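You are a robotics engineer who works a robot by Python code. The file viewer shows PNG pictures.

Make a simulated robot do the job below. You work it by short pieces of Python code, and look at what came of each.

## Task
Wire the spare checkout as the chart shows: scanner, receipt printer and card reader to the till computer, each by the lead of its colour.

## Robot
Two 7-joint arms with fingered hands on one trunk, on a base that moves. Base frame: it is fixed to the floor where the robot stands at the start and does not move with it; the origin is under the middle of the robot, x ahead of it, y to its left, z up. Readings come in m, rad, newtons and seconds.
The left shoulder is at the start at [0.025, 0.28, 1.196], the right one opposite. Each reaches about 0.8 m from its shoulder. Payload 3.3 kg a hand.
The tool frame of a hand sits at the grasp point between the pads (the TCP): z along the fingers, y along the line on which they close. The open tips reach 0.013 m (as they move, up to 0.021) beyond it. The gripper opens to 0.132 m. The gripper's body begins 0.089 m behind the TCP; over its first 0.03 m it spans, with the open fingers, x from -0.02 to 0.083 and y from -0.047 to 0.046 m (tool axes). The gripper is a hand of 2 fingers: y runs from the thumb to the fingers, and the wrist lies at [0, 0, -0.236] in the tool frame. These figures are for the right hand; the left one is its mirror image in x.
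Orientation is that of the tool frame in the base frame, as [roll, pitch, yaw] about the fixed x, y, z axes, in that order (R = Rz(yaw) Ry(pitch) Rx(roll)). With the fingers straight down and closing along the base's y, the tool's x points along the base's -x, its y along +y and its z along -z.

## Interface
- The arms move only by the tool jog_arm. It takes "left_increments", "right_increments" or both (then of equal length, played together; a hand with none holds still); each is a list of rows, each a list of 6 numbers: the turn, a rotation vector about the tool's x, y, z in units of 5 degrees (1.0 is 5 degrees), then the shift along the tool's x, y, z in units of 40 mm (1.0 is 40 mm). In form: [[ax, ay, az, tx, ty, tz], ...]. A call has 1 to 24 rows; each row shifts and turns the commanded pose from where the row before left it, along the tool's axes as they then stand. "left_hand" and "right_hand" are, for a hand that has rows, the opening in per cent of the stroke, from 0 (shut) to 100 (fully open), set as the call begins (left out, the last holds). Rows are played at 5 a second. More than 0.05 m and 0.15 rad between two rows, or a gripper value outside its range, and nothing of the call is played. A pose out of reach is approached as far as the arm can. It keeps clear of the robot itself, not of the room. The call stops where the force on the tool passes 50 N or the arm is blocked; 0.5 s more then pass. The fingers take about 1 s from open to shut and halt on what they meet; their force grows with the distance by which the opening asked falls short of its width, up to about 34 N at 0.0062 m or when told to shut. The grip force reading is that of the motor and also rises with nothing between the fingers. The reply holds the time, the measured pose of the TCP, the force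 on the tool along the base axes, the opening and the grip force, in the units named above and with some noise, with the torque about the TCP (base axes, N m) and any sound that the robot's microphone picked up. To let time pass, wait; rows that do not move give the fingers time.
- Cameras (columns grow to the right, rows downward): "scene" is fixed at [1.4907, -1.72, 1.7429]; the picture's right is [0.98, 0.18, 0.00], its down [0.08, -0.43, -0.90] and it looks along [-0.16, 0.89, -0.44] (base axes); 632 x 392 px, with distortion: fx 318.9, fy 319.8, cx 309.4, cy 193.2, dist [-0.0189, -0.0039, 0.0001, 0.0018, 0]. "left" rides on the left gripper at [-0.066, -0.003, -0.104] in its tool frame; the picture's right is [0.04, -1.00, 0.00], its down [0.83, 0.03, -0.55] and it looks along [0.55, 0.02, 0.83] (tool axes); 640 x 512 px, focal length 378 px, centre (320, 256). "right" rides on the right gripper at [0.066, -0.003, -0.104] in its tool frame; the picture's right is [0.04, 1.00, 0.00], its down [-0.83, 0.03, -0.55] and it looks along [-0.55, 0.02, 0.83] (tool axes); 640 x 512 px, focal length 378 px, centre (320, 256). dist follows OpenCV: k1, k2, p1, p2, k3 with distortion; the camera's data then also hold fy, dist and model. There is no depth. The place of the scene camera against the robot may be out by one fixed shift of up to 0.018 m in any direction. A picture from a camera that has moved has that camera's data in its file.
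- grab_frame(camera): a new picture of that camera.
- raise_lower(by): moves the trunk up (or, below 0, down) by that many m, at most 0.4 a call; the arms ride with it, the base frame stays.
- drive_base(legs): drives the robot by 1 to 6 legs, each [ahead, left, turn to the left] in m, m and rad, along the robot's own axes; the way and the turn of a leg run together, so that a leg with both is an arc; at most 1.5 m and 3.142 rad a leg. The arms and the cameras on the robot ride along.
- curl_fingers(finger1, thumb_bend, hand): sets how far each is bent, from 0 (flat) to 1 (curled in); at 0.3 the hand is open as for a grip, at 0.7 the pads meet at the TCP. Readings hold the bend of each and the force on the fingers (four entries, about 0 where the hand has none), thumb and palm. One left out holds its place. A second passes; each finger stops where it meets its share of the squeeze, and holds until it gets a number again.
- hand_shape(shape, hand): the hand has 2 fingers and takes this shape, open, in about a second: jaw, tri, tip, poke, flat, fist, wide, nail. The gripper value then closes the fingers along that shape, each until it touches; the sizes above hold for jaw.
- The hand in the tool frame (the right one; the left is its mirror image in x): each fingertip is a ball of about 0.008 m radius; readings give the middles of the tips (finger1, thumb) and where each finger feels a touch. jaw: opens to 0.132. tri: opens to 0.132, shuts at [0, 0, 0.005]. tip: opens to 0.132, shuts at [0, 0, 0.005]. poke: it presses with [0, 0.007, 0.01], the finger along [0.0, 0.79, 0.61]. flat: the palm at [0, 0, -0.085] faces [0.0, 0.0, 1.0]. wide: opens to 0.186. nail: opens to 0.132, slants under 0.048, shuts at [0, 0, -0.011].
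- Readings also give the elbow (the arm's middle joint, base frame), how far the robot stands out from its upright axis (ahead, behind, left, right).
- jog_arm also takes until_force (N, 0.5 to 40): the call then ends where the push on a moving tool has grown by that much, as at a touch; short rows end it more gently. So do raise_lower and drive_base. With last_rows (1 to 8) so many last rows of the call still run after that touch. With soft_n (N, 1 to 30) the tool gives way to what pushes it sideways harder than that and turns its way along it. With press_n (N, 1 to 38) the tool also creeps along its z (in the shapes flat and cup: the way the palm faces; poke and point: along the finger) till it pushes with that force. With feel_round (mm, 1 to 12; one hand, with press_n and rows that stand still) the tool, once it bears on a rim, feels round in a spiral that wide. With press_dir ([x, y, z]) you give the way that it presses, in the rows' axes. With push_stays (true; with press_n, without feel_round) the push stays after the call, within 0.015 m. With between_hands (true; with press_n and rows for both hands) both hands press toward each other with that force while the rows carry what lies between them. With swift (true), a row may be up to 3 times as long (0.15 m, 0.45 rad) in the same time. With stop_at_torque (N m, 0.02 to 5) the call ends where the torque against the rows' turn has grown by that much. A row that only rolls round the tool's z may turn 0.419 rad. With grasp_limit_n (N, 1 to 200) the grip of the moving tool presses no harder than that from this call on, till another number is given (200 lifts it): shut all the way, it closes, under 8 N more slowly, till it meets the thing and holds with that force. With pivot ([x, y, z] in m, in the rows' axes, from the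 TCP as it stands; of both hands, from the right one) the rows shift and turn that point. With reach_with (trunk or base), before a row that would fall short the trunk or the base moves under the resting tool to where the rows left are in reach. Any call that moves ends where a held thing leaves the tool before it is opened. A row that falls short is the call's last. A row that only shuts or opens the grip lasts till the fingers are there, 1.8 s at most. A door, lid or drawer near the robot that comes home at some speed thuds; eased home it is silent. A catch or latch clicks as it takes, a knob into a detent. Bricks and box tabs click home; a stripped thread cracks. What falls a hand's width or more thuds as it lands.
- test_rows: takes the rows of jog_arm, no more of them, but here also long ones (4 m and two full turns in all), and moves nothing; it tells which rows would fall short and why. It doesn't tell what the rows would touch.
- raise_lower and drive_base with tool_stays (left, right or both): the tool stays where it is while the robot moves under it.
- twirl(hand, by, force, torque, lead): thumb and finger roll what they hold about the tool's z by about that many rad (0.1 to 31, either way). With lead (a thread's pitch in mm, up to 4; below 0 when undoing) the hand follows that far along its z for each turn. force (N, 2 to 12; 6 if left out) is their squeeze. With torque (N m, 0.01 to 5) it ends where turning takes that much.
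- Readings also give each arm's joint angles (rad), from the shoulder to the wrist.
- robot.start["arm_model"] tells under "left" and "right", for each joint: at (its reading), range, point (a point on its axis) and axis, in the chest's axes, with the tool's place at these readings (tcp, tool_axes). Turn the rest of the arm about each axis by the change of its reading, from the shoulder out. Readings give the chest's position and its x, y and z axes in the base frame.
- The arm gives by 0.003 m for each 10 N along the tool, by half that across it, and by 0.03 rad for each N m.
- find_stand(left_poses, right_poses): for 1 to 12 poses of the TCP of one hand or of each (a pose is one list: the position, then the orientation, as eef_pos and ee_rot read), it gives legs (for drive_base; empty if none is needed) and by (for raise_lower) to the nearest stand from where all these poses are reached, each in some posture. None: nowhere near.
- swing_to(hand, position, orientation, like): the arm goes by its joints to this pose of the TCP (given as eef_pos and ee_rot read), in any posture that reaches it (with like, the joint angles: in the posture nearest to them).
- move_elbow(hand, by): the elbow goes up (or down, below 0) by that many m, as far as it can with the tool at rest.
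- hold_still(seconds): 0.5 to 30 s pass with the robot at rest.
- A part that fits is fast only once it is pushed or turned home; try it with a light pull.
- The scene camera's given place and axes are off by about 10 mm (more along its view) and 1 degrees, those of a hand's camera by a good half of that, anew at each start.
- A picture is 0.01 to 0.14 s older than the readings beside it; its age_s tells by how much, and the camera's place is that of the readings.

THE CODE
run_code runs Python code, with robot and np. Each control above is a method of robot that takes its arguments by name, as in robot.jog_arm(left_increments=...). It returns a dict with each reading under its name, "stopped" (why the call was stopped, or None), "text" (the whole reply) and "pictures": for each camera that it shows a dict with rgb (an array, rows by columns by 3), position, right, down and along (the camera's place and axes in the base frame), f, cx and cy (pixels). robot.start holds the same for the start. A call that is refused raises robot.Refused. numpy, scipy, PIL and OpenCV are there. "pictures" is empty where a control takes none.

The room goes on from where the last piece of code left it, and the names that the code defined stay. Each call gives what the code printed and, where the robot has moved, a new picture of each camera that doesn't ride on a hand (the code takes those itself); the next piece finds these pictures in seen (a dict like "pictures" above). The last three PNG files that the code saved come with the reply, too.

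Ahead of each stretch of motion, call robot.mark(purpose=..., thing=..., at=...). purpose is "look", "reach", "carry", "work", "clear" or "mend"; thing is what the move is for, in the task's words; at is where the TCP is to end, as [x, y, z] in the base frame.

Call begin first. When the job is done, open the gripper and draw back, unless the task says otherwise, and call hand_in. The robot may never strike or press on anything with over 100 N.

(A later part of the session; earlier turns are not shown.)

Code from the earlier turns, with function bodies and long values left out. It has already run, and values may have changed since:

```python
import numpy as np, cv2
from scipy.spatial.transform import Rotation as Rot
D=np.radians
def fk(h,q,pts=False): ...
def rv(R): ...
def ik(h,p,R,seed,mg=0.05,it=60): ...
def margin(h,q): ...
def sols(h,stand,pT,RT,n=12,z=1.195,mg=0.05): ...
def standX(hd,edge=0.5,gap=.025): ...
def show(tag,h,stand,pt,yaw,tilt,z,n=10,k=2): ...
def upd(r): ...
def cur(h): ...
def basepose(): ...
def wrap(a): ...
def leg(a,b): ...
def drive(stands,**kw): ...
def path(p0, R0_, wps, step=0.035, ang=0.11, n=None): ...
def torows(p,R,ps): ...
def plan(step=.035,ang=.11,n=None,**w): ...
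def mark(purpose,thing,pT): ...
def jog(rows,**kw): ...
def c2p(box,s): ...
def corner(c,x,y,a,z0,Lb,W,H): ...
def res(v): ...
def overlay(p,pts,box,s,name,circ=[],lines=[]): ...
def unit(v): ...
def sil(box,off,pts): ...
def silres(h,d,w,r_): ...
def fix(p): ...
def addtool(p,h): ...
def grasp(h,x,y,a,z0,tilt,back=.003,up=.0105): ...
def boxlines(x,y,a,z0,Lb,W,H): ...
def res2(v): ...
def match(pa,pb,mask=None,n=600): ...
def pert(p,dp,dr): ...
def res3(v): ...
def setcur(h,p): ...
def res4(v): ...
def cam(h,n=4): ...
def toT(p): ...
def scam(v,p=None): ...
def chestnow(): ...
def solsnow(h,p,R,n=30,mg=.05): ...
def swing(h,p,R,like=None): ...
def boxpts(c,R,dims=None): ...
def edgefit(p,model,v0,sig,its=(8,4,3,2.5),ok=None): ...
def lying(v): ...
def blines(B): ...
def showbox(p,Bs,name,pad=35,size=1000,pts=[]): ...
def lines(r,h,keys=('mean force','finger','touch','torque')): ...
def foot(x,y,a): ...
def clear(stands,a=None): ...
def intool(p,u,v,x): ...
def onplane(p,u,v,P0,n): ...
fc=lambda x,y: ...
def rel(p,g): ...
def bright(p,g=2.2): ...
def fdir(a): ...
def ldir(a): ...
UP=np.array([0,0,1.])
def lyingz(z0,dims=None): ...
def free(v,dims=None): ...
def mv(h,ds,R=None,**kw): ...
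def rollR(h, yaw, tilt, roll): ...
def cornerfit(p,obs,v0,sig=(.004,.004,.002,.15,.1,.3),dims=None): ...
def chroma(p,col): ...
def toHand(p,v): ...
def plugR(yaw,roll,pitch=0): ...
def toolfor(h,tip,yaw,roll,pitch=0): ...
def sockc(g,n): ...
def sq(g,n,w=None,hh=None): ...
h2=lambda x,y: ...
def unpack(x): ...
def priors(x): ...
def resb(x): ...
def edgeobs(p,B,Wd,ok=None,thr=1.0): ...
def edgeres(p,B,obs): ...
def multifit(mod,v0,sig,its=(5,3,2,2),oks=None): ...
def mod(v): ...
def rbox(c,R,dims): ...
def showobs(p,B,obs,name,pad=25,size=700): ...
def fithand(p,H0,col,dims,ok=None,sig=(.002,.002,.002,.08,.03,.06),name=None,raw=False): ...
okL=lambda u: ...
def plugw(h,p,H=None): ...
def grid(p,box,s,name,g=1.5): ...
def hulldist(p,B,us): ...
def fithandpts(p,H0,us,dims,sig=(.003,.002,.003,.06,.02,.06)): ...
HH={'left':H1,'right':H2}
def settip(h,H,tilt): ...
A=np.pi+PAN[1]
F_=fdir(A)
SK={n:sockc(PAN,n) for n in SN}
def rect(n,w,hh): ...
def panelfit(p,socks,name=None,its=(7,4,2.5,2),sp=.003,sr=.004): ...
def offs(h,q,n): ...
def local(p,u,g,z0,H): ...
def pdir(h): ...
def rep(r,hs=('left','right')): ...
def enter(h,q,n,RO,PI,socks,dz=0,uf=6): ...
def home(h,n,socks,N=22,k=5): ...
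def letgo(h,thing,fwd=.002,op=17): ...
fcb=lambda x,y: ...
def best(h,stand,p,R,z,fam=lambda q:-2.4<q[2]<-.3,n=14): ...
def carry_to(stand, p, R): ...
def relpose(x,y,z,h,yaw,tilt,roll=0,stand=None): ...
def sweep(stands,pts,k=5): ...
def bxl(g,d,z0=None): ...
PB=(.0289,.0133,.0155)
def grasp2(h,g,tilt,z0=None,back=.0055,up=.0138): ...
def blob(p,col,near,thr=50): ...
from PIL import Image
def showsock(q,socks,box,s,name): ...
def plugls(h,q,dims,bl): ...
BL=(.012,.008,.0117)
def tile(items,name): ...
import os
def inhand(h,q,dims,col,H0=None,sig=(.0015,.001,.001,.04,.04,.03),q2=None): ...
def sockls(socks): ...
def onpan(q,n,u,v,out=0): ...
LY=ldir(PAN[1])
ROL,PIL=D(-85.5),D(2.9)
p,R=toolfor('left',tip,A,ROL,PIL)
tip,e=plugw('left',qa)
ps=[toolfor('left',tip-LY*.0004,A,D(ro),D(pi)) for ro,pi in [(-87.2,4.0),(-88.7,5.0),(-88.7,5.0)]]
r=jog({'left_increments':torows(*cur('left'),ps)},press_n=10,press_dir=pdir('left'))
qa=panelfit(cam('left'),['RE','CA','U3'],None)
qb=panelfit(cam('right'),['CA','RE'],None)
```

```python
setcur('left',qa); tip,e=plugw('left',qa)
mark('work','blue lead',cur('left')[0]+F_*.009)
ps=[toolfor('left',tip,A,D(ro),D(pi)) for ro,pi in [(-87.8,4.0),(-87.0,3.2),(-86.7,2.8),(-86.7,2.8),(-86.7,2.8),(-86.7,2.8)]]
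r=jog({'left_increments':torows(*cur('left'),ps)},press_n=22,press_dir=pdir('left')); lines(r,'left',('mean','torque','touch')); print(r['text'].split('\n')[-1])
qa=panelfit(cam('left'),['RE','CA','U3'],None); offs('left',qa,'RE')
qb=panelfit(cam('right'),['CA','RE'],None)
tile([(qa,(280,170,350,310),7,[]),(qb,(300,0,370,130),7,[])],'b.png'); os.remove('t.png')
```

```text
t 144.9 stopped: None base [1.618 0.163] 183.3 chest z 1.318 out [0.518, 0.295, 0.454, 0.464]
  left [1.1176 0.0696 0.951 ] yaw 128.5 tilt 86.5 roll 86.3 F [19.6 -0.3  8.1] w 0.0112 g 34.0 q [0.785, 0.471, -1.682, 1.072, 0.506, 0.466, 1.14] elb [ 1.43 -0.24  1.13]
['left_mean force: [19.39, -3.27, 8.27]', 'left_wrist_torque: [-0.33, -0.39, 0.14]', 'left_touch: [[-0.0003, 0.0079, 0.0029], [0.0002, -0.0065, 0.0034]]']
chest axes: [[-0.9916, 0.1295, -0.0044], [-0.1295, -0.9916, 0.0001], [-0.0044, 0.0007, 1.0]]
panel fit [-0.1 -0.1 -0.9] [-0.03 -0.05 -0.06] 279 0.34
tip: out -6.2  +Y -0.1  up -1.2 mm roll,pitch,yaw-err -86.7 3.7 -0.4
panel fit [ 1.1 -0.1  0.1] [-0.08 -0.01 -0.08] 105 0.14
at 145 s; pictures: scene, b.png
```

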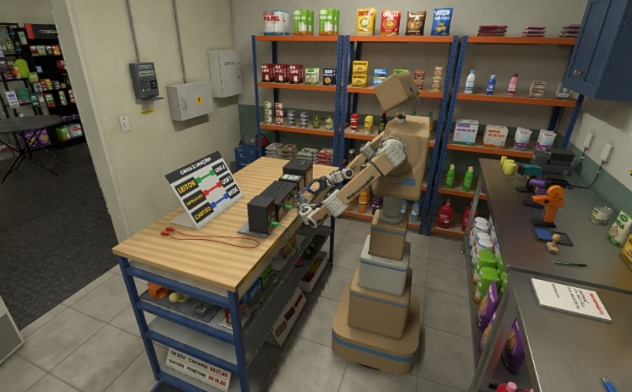

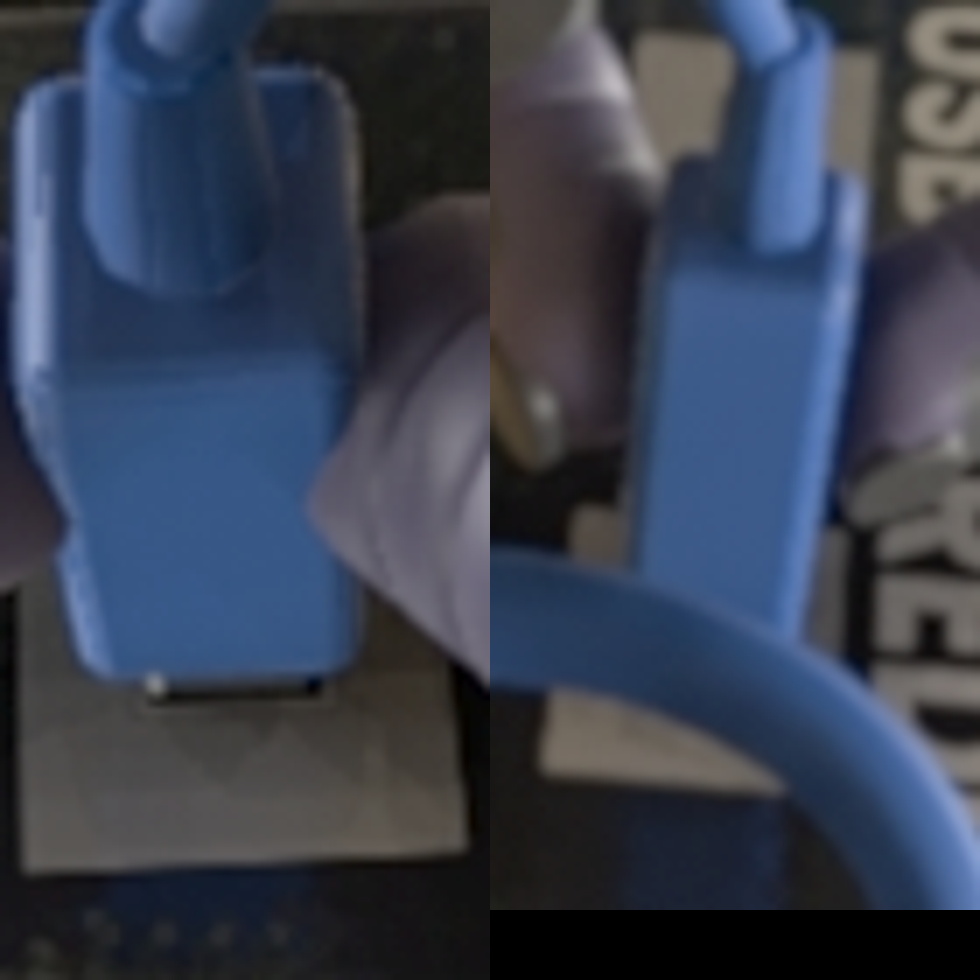

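```python
setcur('left',qa)
r=mv('left',[UP*.0006,UP*.0011,UP*.0011,UP*.0011,UP*.0011,UP*.0011],press_n=28,press_dir=pdir('left')); lines(r,'left',('mean','torque','touch')); print(r.get('heard'),[l for l in r['text'].split('\n') if 'heard' in l.lower() or 'snap' in l or 'click' in l])
qa=panelfit(cam('left'),['RE','CA','U3'],None); offs('left',qa,'RE')
qb=panelfit(cam('right'),['CA','RE'],None)
tile([(qa,(280,170,350,310),7,[]),(qb,(300,0,370,130),7,[])],'b.png'); os.remove('t.png')
```

```text
t 146.4 stopped: None base [1.618 0.163] 183.3 chest z 1.318 out [0.524, 0.295, 0.45, 0.464]
  left [1.11   0.0681 0.9511] yaw 128.3 tilt 86.5 roll 86.3 F [23.  -0.6  4.1] w 0.0113 g 34.4 q [0.791, 0.456, -1.674, 1.037, 0.494, 0.487, 1.147] elb [ 1.43 -0.24  1.12]
   HEARD snap
['left_mean force: [21.82, -3.94, 4.32]', 'left_wrist_torque: [-0.33, -0.3, 0.02]', 'left_touch: [[0.0001, 0.0078, 0.0038], [-0.0001, -0.0078, 0.0038]]']
snap ['heard: snap']
panel fit [0.1 0.7 0.3] [-0.11 -0.03  0.53] 248 0.26
tip: out -11.5  +Y 0.4  up -1.1 mm roll,pitch,yaw-err -86.6 3.7 -0.0
panel fit [1.1 0.1 0. ] [-0.1  -0.01 -0.09] 100 0.13
at 146 s; pictures: scene, b.png
```

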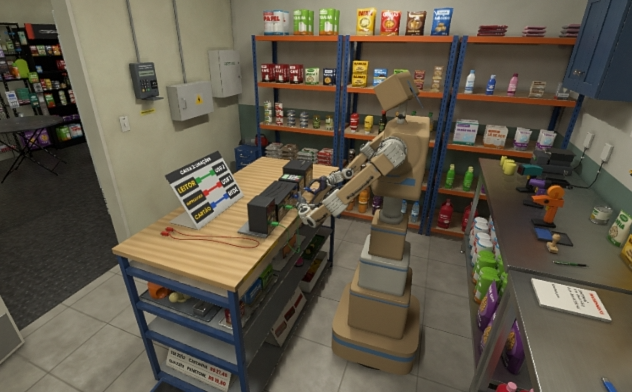

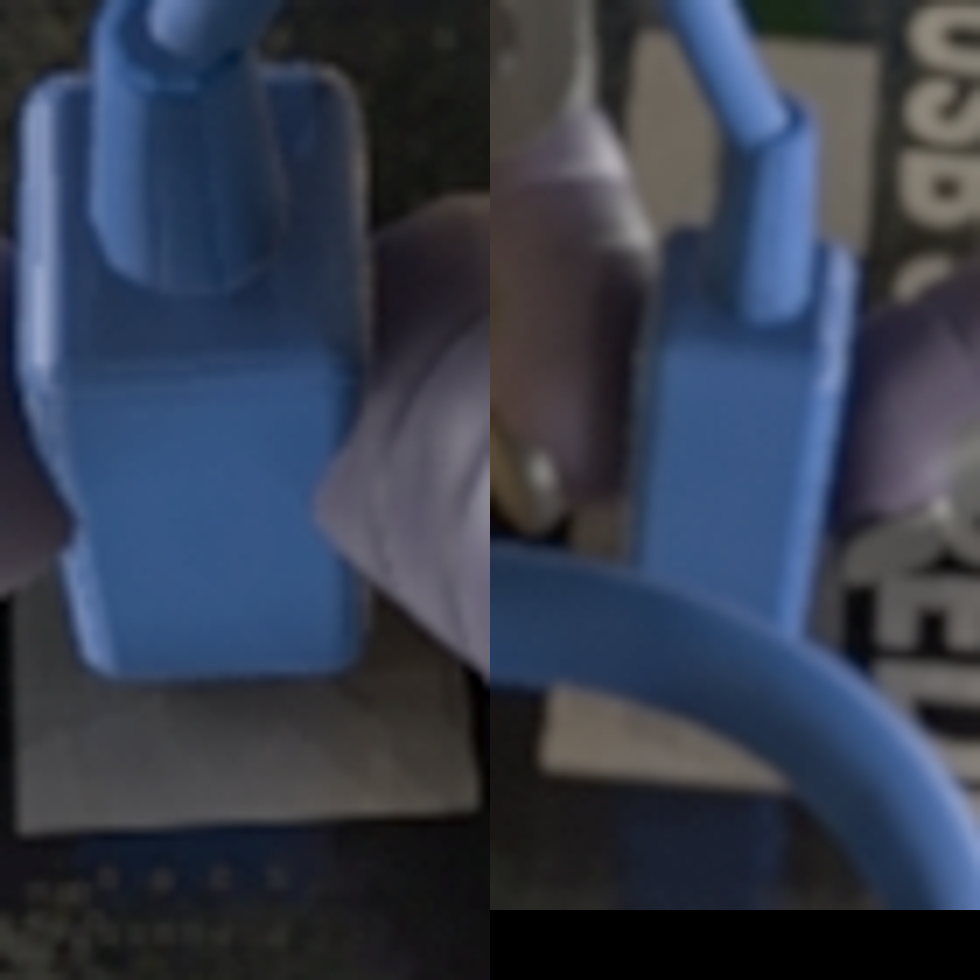

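```python
mark('work','blue lead',cur('left')[0])
r=mv('left',[-F_*.005,-F_*.010,-F_*.0128,-F_*.0128,-F_*.0128]); lines(r,'left',('mean','torque'))
qa=panelfit(cam('left'),['RE','CA','U3'],None); offs('left',qa,'RE')
qb=panelfit(cam('right'),['CA','RE'],None)
tile([(qa,(280,170,350,310),7,[]),(qb,(300,0,370,130),7,[])],'b.png'); os.remove('t.png')
```

```text
t 147.9 stopped: None base [1.618 0.163] 183.3 chest z 1.319 out [0.523, 0.295, 0.455, 0.467]
  left [1.1113 0.0688 0.9514] yaw 128.7 tilt 86.7 roll 86.6 F [-2.  -0.3 -0.4] w 0.0112 g 34.1 q [0.784, 0.476, -1.679, 1.086, 0.506, 0.456, 1.121] elb [ 1.43 -0.24  1.12]
['left_mean force: [-0.32, 0.49, 0.72]', 'left_wrist_torque: [-0.22, -0.01, -0.04]']
panel fit [0.5 0.7 0.2] [-0.12 -0.03  0.55] 250 0.29
tip: out -10.4  +Y -0.1  up -0.6 mm roll,pitch,yaw-err -86.5 3.1 0.5
panel fit [-0.1  0.6 -0.3] [ 0.01 -0.   -0.24] 96 0.16
at 148 s; pictures: scene, b.png
```

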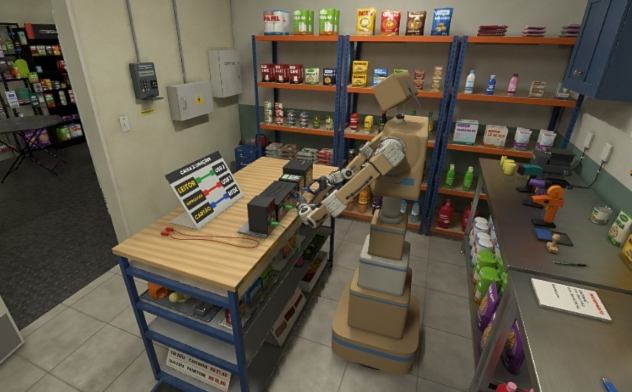

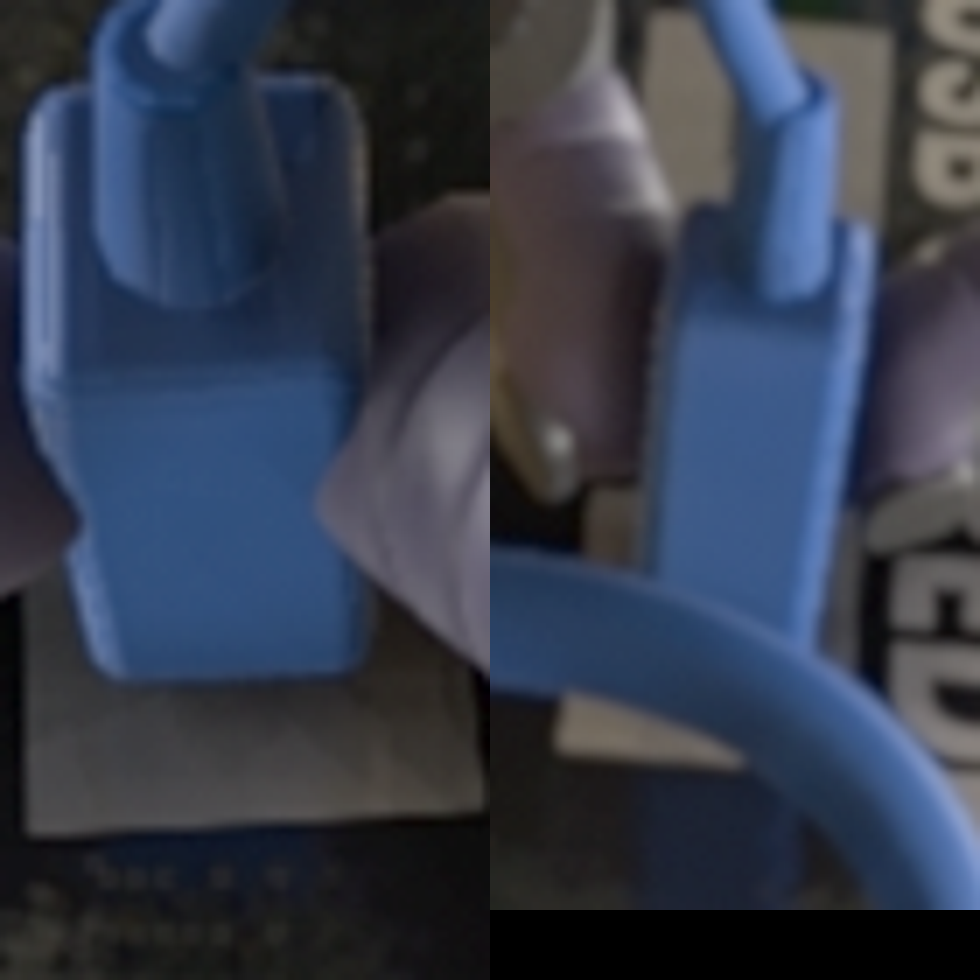

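```python
r=mv('left',[-F_*.0018,-F_*.0018,-F_*.0018]); lines(r,'left',('mean','torque'))
qa=panelfit(cam('left'),['RE','CA','U3'],None); offs('left',qa,'RE')
qb=panelfit(cam('right'),['CA','RE'],None); offs('right',qb,'CA')
lsR=plugls('right',qb,PB,BL)
tile([(qa,(280,170,350,310),7,[]),(qb,(285,170,355,310),7,lsR+sockls(['CA'])),(qa,(270,0,330,110),9,lsR+sockls(['CA']))],'b.png'); os.remove('t.png')
```

```text
t 148.6 stopped: None base [1.618 0.163] 183.3 chest z 1.3173 out [0.523, 0.295, 0.456, 0.468]
  left [1.1116 0.0687 0.9515] yaw 128.9 tilt 86.7 roll 86.6 F [-5.5  1.  -0.6] w 0.0112 g 34.4 q [0.782, 0.48, -1.677, 1.094, 0.51, 0.452, 1.117] elb [ 1.43 -0.24  1.12]
['left_mean force: [-5.1, 2.02, -0.79]', 'left_wrist_torque: [-0.19, -0.07, -0.02]']
panel fit [-0.5 -0.3  1.3] [-0.08 -0.02  0.48] 251 0.28
tip: out -10.2  +Y -0.3  up -0.5 mm roll,pitch,yaw-err -86.5 3.1 0.6
panel fit [-0.2  0.7 -0.3] [ 0.01 -0.   -0.19] 93 0.15
tip: out 10.8  +Y 1.8  up 1.7 mm roll,pitch,yaw-err 85.1 2.2 -0.5
at 149 s; pictures: scene, b.png
```

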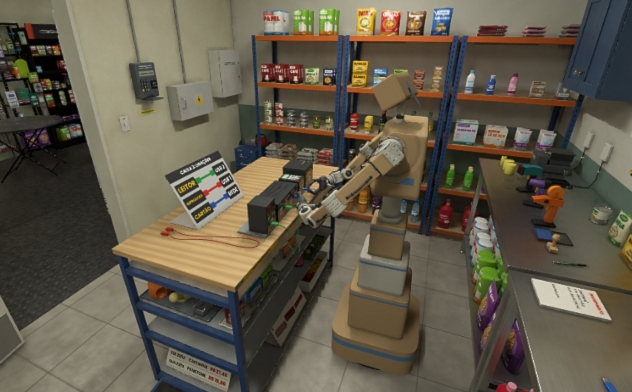

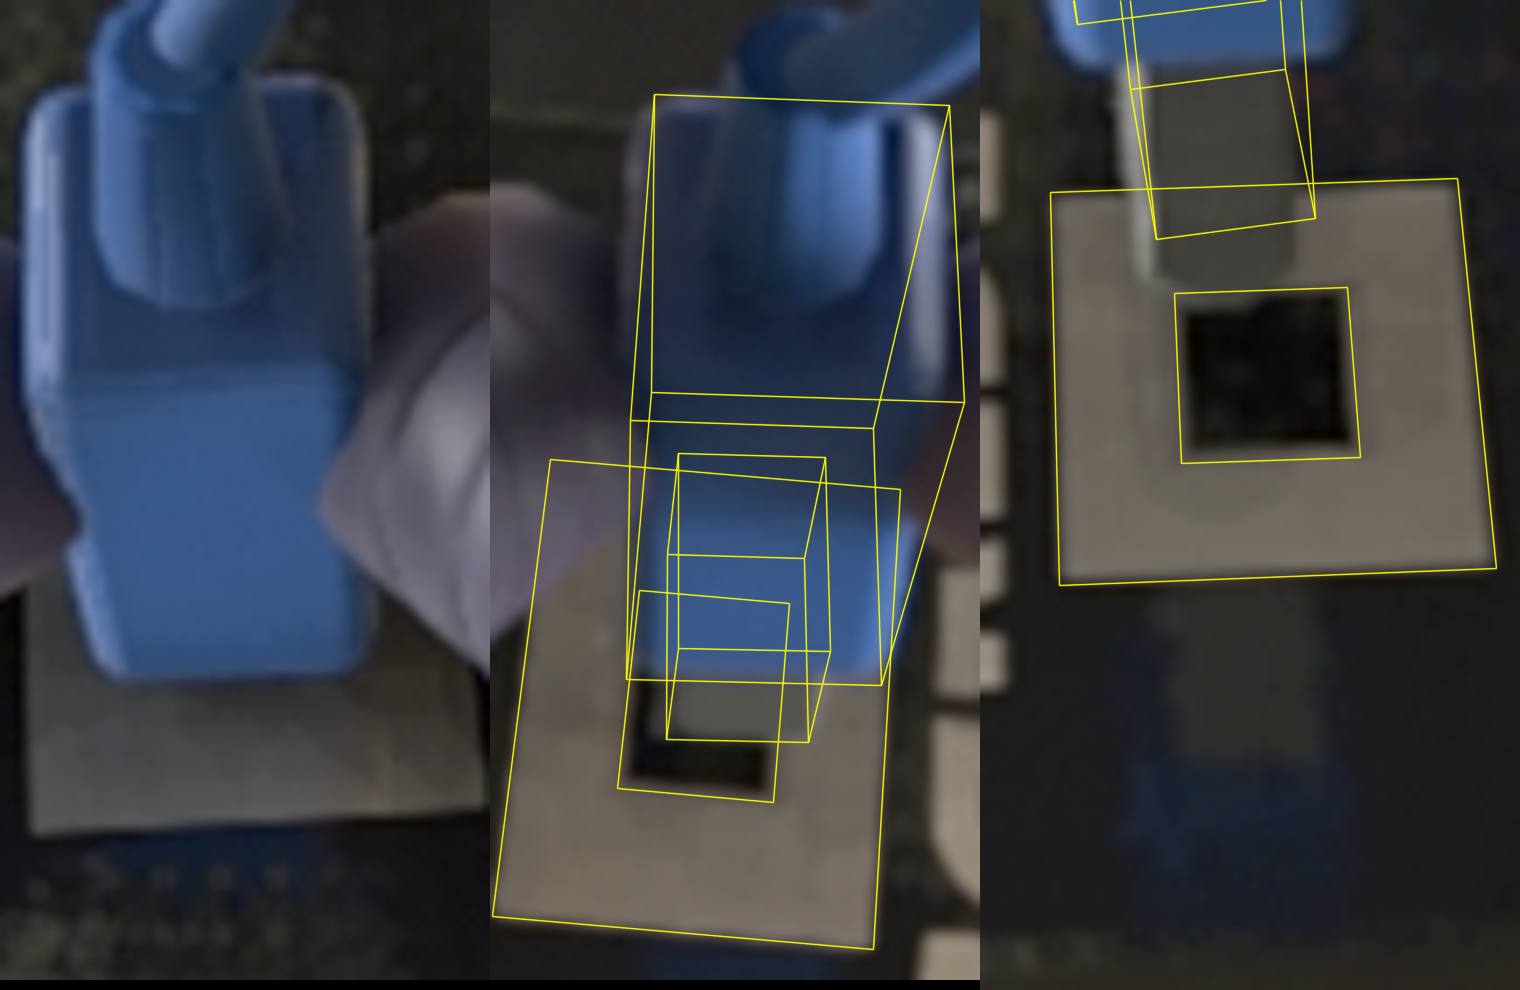

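```python
for out in (.004,.006,.008,.010):
    a=onpan(qa,'CA',297.2-.5,30.9-.5,out); b=onpan(qb,'CA',321-.5,275-.5,out); print(out,a.round(1),b.round(1),'width',(b[0]-a[0]).round(1),'centre',((a+b)/2).round(1))
qa2=cam('left',8); qb2=cam('right',8)
tile([(qa2,(275,0,320,55),16,[]),(qb2,(300,250,345,300),16,[])],'b.png'); os.remove('t.png')
```

```text
0.004 [2.  1.9] [4.3 2.5] width 2.2 centre [3.1 2.2]
0.006 [-0.9  1.9] [5.1 2.5] width 6.0 centre [2.1 2.2]
0.008 [-3.7  1.9] [6.  2.5] width 9.7 centre [1.1 2.2]
0.01 [-6.6  1.9] [6.8 2.5] width 13.5 centre [0.1 2.2]
at 149 s; pictures: b.png
```

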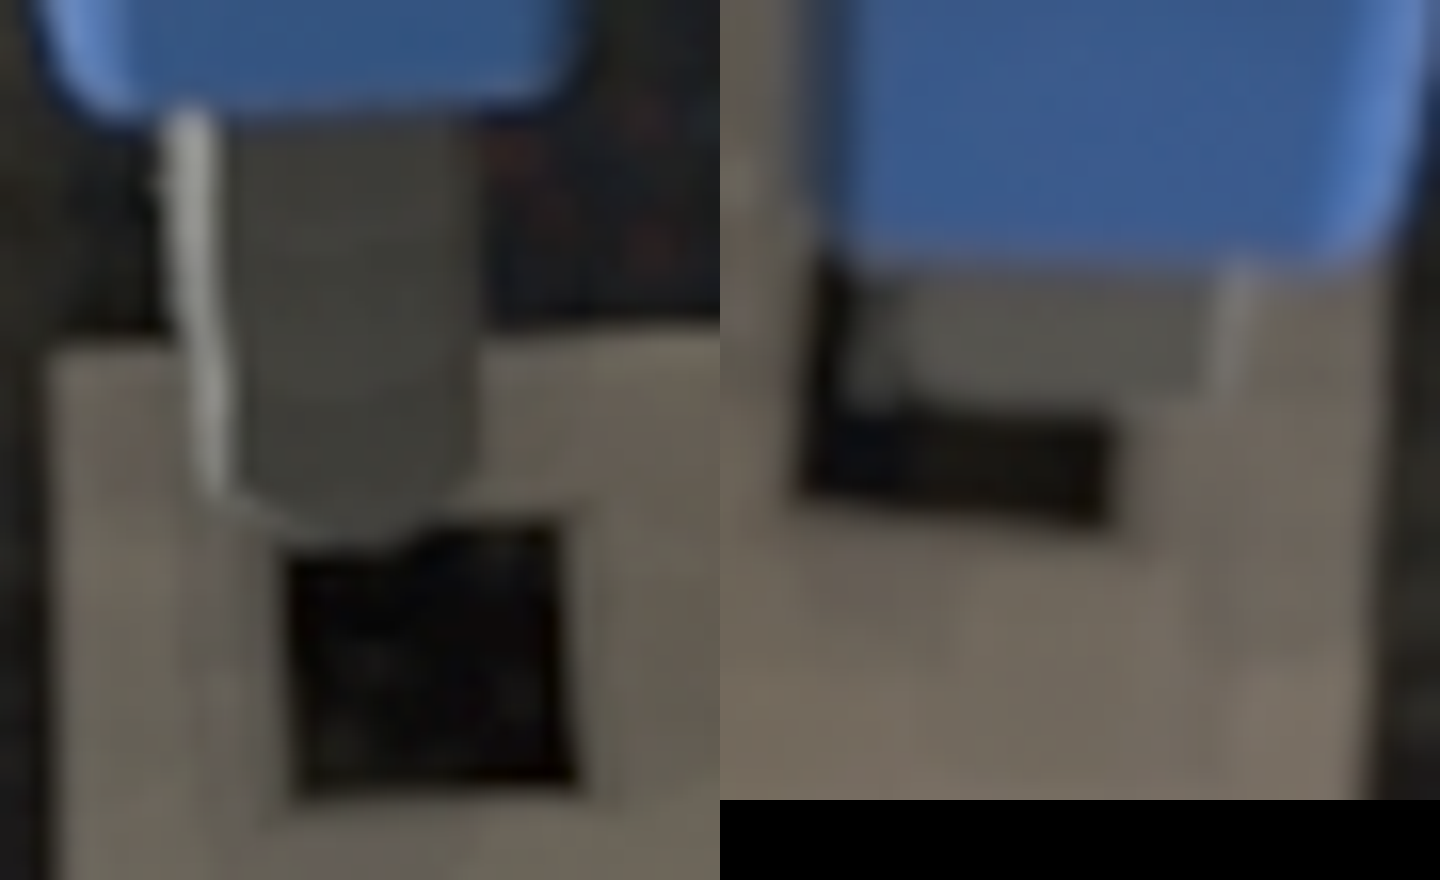

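```python
TIP=.0282
def setplug(h,q,tip,rpy):
    t,R=q['tool']; Rw=Rot.from_euler('xyz',rpy).as_matrix(); c=tip-Rw[:,0]*TIP
    HH[h]=(R.T@(c-t),R.T@Rw)
_,e=plugw('right',qb)
setplug('right',qb,SK['CA']-F_*.0091+LY*.00055+UP*.0022,D(e+np.array([0,-3.6,0])))
print(HH['right']); offs('right',qb,'CA')
lsR=plugls('right',qb,PB,(.012,.008,.0118))
tile([(qb,(285,170,355,310),7,lsR+sockls(['CA'])),(qa,(270,0,330,110),9,lsR+sockls(['CA']))],'b.png'); os.remove('t.png')
def kn(p,R): return round((p+R@np.array([0,-.051,-.06]))[2]-abs(R[2,0])*.01,4)
print('left now',kn(*qa['tool']),'right now',kn(*qb['tool']))
for ro,pi in [(88,2),(88,3),(87,2),(87,3),(86,2),(86,1)]:
    print(ro,pi,kn(*toolfor('right',SK['CA'],A,D(ro),D(pi))))
```

```text
(array([-0.0013, -0.0015,  0.0083]), array([[-0.8713,  0.0422, -0.489 ],
       [ 0.0274,  0.9989,  0.0375],
       [ 0.49  ,  0.0193, -0.8715]]))
tip: out 9.1  +Y 0.5  up 2.2 mm roll,pitch,yaw-err 85.1 -1.4 -0.5
left now 0.9042 right now 0.9047
88 2 0.903
88 3 0.904
87 2 0.9041
87 3 0.9051
86 2 0.9052
86 1 0.9042
at 149 s; pictures: b.png
```

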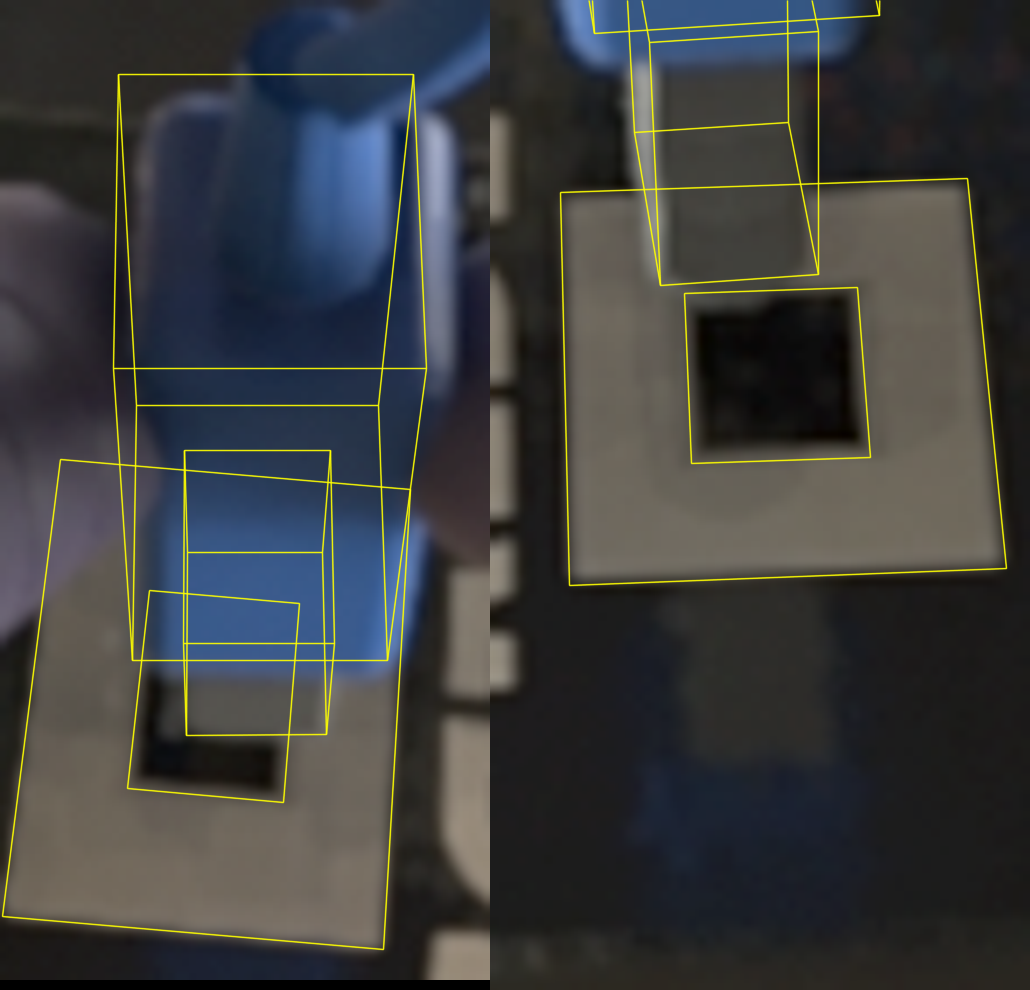

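```python
setplug('right',qb,SK['CA']-F_*.0091+LY*.00055+UP*.0022,D(e+np.array([0,-2.1,0])))
ROR,PIR=D(87.5),D(4.0)
print(kn(*toolfor('right',SK['CA'],A,ROR,PIR)))
setcur('right',qb); setcur('left',qa)
ps=[toolfor('right',SK['CA']-F_*.006+UP*.001+LY*.0005,A,D(86.3),D(2.4)),toolfor('right',SK['CA']-F_*.003+LY*.0005,A,ROR,PIR)]
pl,Rl=cur('left')
mark('work','blue lead',toolfor('right',SK['CA']+F_*.012,A,ROR,PIR)[0])
r=jog({'right_increments':torows(*cur('right'),ps),'left_increments':torows(pl,Rl,[(pl+F_*.0015,Rl),(pl+F_*.003,Rl)])})
qa=panelfit(cam('left'),['RE','CA','U3'],None)
qb=panelfit(cam('right'),['CA','RE'],None); offs('right',qb,'CA')
lsR=plugls('right',qb,PB,(.012,.008,.0118))
tile([(qb,(290,240,355,310),12,[]),(qa,(270,0,330,70),12,[])],'b.png')
tile([(qb,(290,240,355,310),12,lsR),(qa,(270,0,330,70),12,lsR)],'a.png'); os.remove('t.png')
```

```text
0.904
t 149.5 stopped: None base [1.618 0.163] 183.3 chest z 1.3173 out [0.523, 0.295, 0.455, 0.461]
  right [1.1198 0.1947 0.9533] yaw -117.2 tilt 87.9 roll 86.2 F [-0.6  0.4 -0.9] w 0.011 g 15.1 q [0.763, 0.501, -1.648, 1.091, 0.476, 0.546, 1.134] elb [1.38 0.54 1.12]
  left [1.1115 0.0686 0.9514] yaw 128.7 tilt 86.8 roll 86.7 F [1.4 1.8 0.3] w 0.0112 g 33.9 q [0.782, 0.476, -1.674, 1.084, 0.504, 0.457, 1.124] elb [ 1.43 -0.24  1.12]
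panel fit [-0.6 -1.2  1.3] [-0.08 -0.02  0.53] 246 0.26
panel fit [-0.1  0.4  0.3] [-0.05 -0.01 -0.03] 80 0.13
tip: out 4.3  +Y 1.2  up 0.4 mm roll,pitch,yaw-err 87.5 3.7 0.1
at 149 s; pictures: scene, b.png, a.png
```

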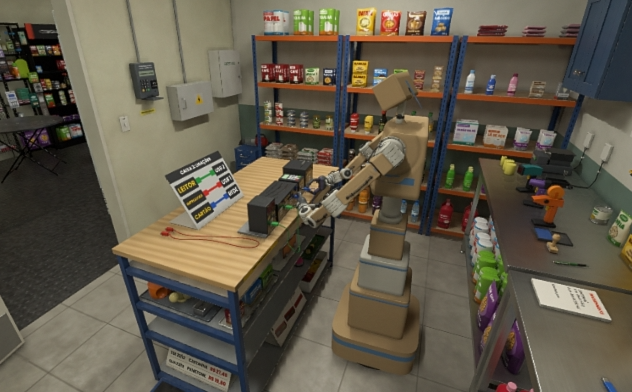

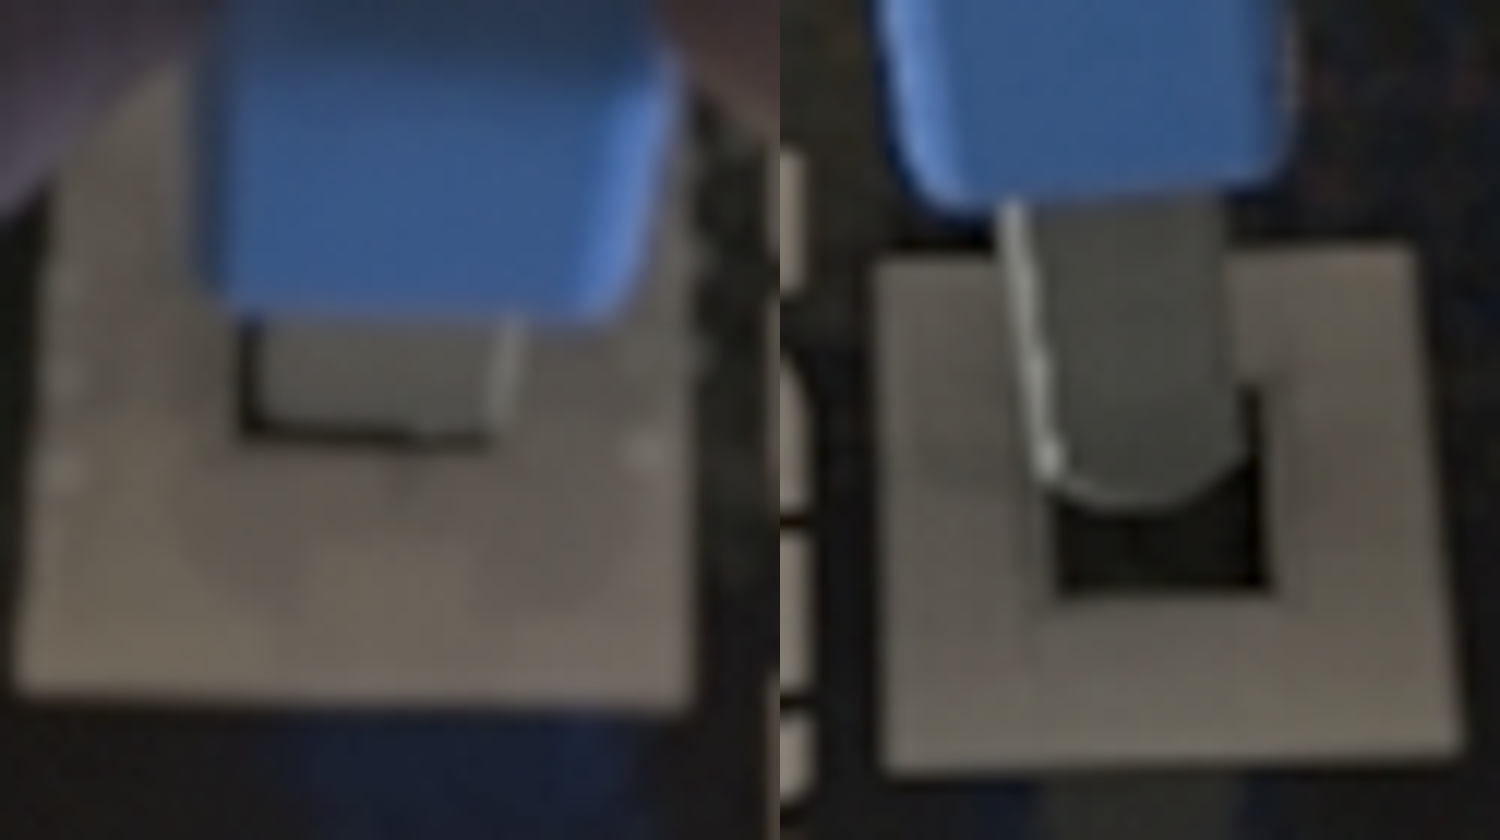

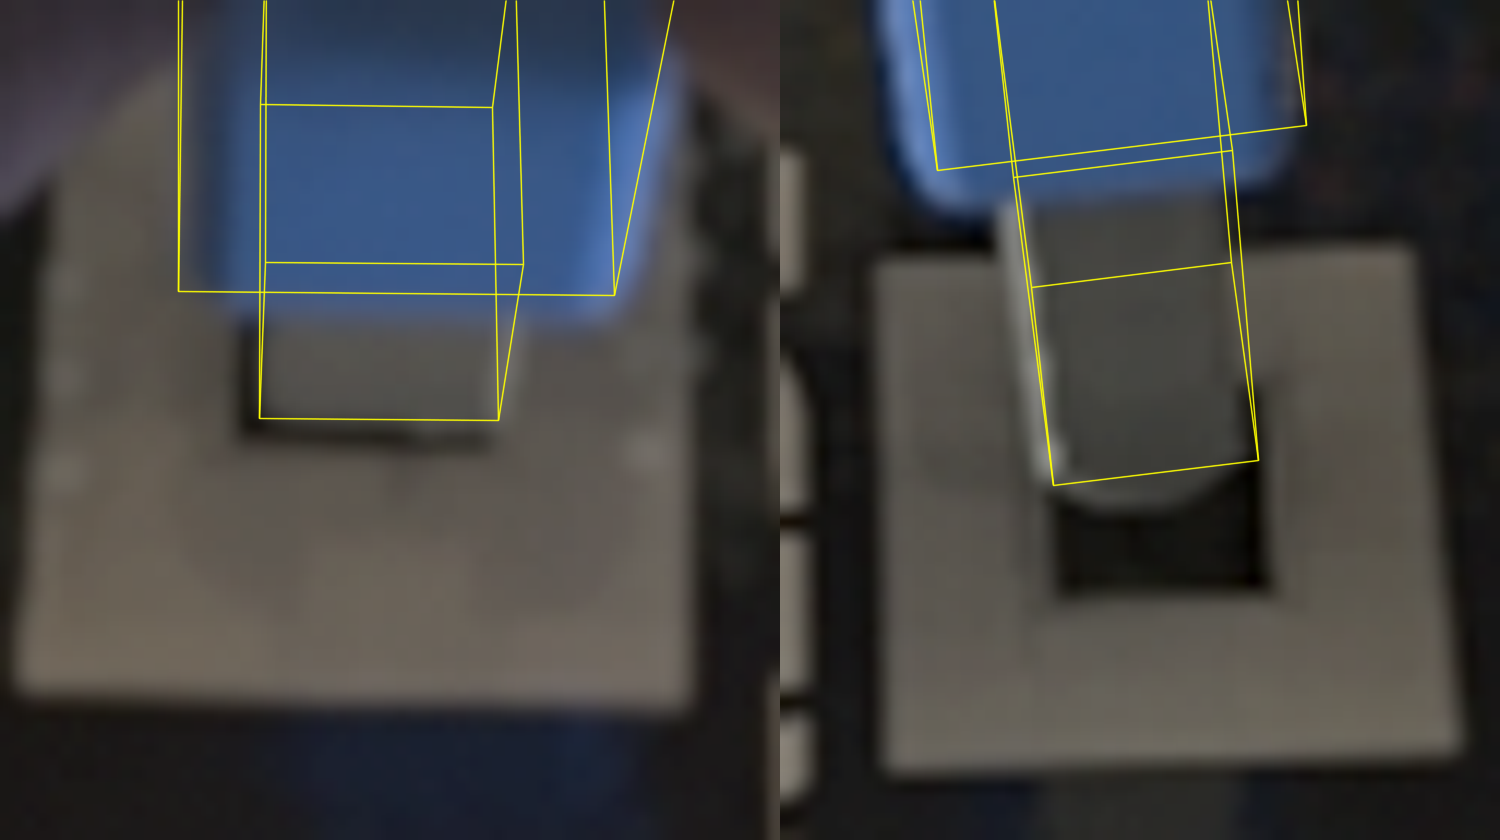

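```python
setcur('right',qb)
dl=-LY*.001-UP*.0004
r=mv('right',[F_*d+dl for d in (.002,.005,.007,.009,.011,.013,.015)],until_force=8); lines(r,'right',('torque',))
qa=panelfit(cam('left'),['RE','CA','U3'],None)
qb=panelfit(cam('right'),['CA','RE'],None); offs('right',qb,'CA')
tile([(qb,(290,240,355,310),10,[]),(qa,(270,0,330,70),10,[])],'b.png'); os.remove('t.png')
```

```text
t 151.2 stopped: stopped in row 6 (right hand): the force on the tool changed by as much as was asked; the commanded pose now lies on the row's line, as far along as the tool got base [1.618 0.163] 183.3 chest z 1.3174 out [0.523, 0.295, 0.455, 0.454]
  right [1.1121 0.1911 0.9524] yaw -117.5 tilt 87.6 roll 86.0 F [1.7 0.  0.2] w 0.0115 g 34.0 q [0.768, 0.476, -1.634, 1.051, 0.461, 0.56, 1.141] elb [1.38 0.53 1.12]
['right_wrist_torque: [0.07, -0.04, 0.04]']
panel fit [0.5 1.2 0.8] [-0.09 -0.02  0.54] 227 0.22
panel fit [-0.1  0.3  0.1] [ 0.02  0.   -0.06] 70 0.14
tip: out -2.8  +Y -1.3  up -0.4 mm roll,pitch,yaw-err 87.4 3.8 0.0
at 151 s; pictures: scene, b.png
```

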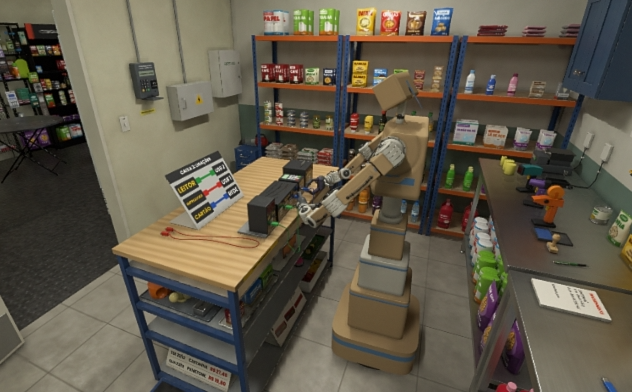

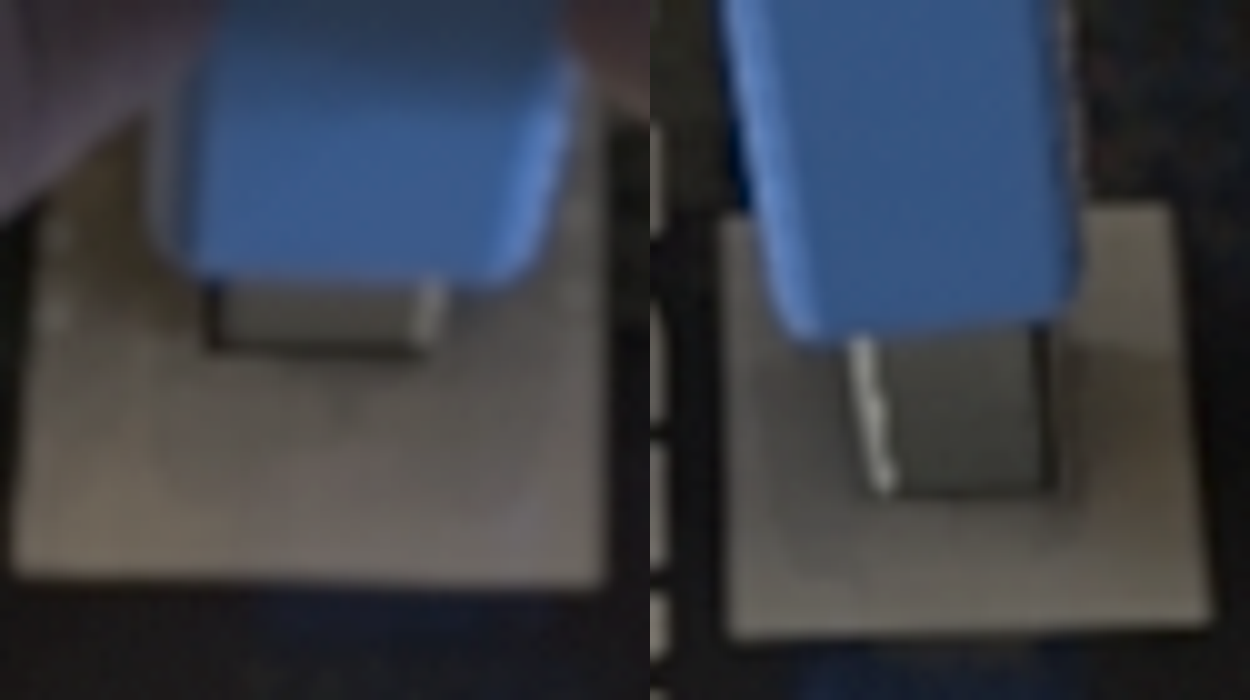

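```python
setcur('right',qb); tip,e=plugw('right',qb)
ps=[toolfor('right',tip+UP*.0004,A,D(ro),D(pi)) for ro,pi in [(86.9,3.2),(86.3,2.6)]+[(86.2,2.4)]*6]
print(kn(*ps[-1]))
r=jog({'right_increments':torows(*cur('right'),ps)},press_n=27,press_dir=pdir('right')); lines(r,'right',('mean','torque','touch'))
qa=panelfit(cam('left'),['RE','CA','U3'],None)
qb=panelfit(cam('right'),['CA','RE'],None); offs('right',qb,'CA')
tile([(qb,(290,240,355,310),10,[]),(qa,(270,0,330,70),10,[])],'b.png'); os.remove('t.png')
```

```text
0.9039
t 153.3 stopped: None base [1.618 0.163] 183.3 chest z 1.3181 out [0.524, 0.295, 0.452, 0.443]
  right [1.1027 0.1912 0.9499] yaw -117.7 tilt 86.8 roll 86.4 F [21.   3.4  4.3] w 0.0114 g 34.3 q [0.791, 0.442, -1.627, 0.969, 0.429, 0.599, 1.141] elb [1.38 0.52 1.12]
   HEARD snap
['right_mean force: [22.19, -1.0, 5.62]', 'right_wrist_torque: [0.22, -0.38, -0.13]', 'right_touch: [[-0.0005, 0.0086, 0.0039], [-0.0002, -0.0054, 0.0045]]']
panel fit [0.5 1.2 0.7] [-0.14 -0.02  0.58] 207 0.18
panel fit [0.4 0.8 0.5] [ 0.02  0.01 -0.03] 59 0.12
tip: out -12.8  +Y -1.8  up -1.0 mm roll,pitch,yaw-err 86.0 3.3 0.6
at 153 s; pictures: scene, b.png
```

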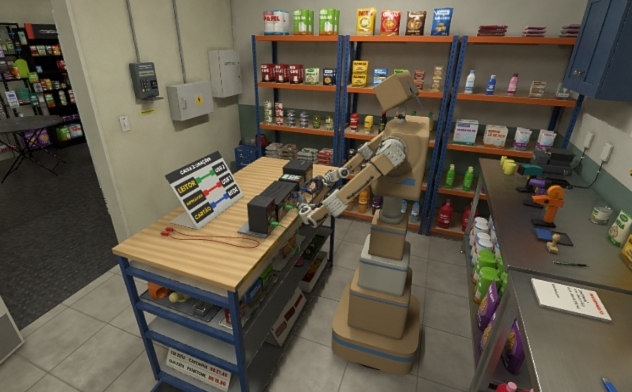

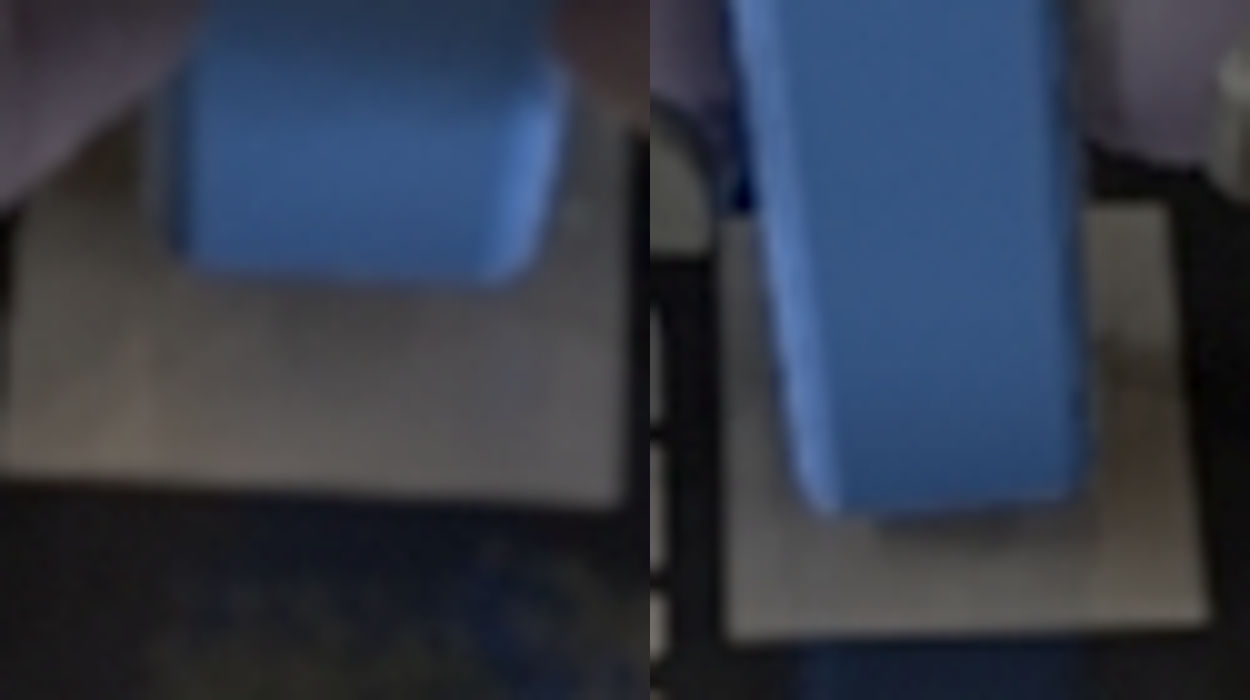

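```python
mark('work','blue lead',cur('right')[0])
r=mv('right',[-F_*.005,-F_*.010,-F_*.014,-F_*.014,-F_*.014]); lines(r,'right',('mean','torque'))
qa=panelfit(cam('left'),['RE','CA','U3'],None)
qb=panelfit(cam('right'),['CA','RE'],None); offs('right',qb,'CA')
tile([(qb,(290,0,380,130),6,[]),(qa,(270,0,330,70),10,[])],'b.png'); os.remove('t.png')
Image.fromarray(np.hstack([bright(qa,1.3)['rgb'],bright(qb,1.3)['rgb']])).save('a.png')
```

```text
t 154.5 stopped: None base [1.617 0.163] 183.3 chest z 1.3188 out [0.523, 0.295, 0.458, 0.452]
  right [1.1042 0.1918 0.9516] yaw -118.6 tilt 86.8 roll 86.7 F [-8.5 -2.8 -1.9] w 0.0113 g 33.8 q [0.782, 0.469, -1.632, 1.033, 0.445, 0.557, 1.114] elb [1.38 0.53 1.12]
['right_mean force: [-9.09, -0.4, -1.32]', 'right_wrist_torque: [0.1, -0.03, 0.03]']
panel fit [-0.4  1.   0.9] [-0.14 -0.01  0.57] 192 0.16
panel fit [ 0.8  0.3 -0. ] [-0.05 -0.01 -0.11] 75 0.12
tip: out -11.7  +Y -0.6  up -0.2 mm roll,pitch,yaw-err 85.8 2.4 -0.3
at 155 s; pictures: scene, b.png, a.png
```

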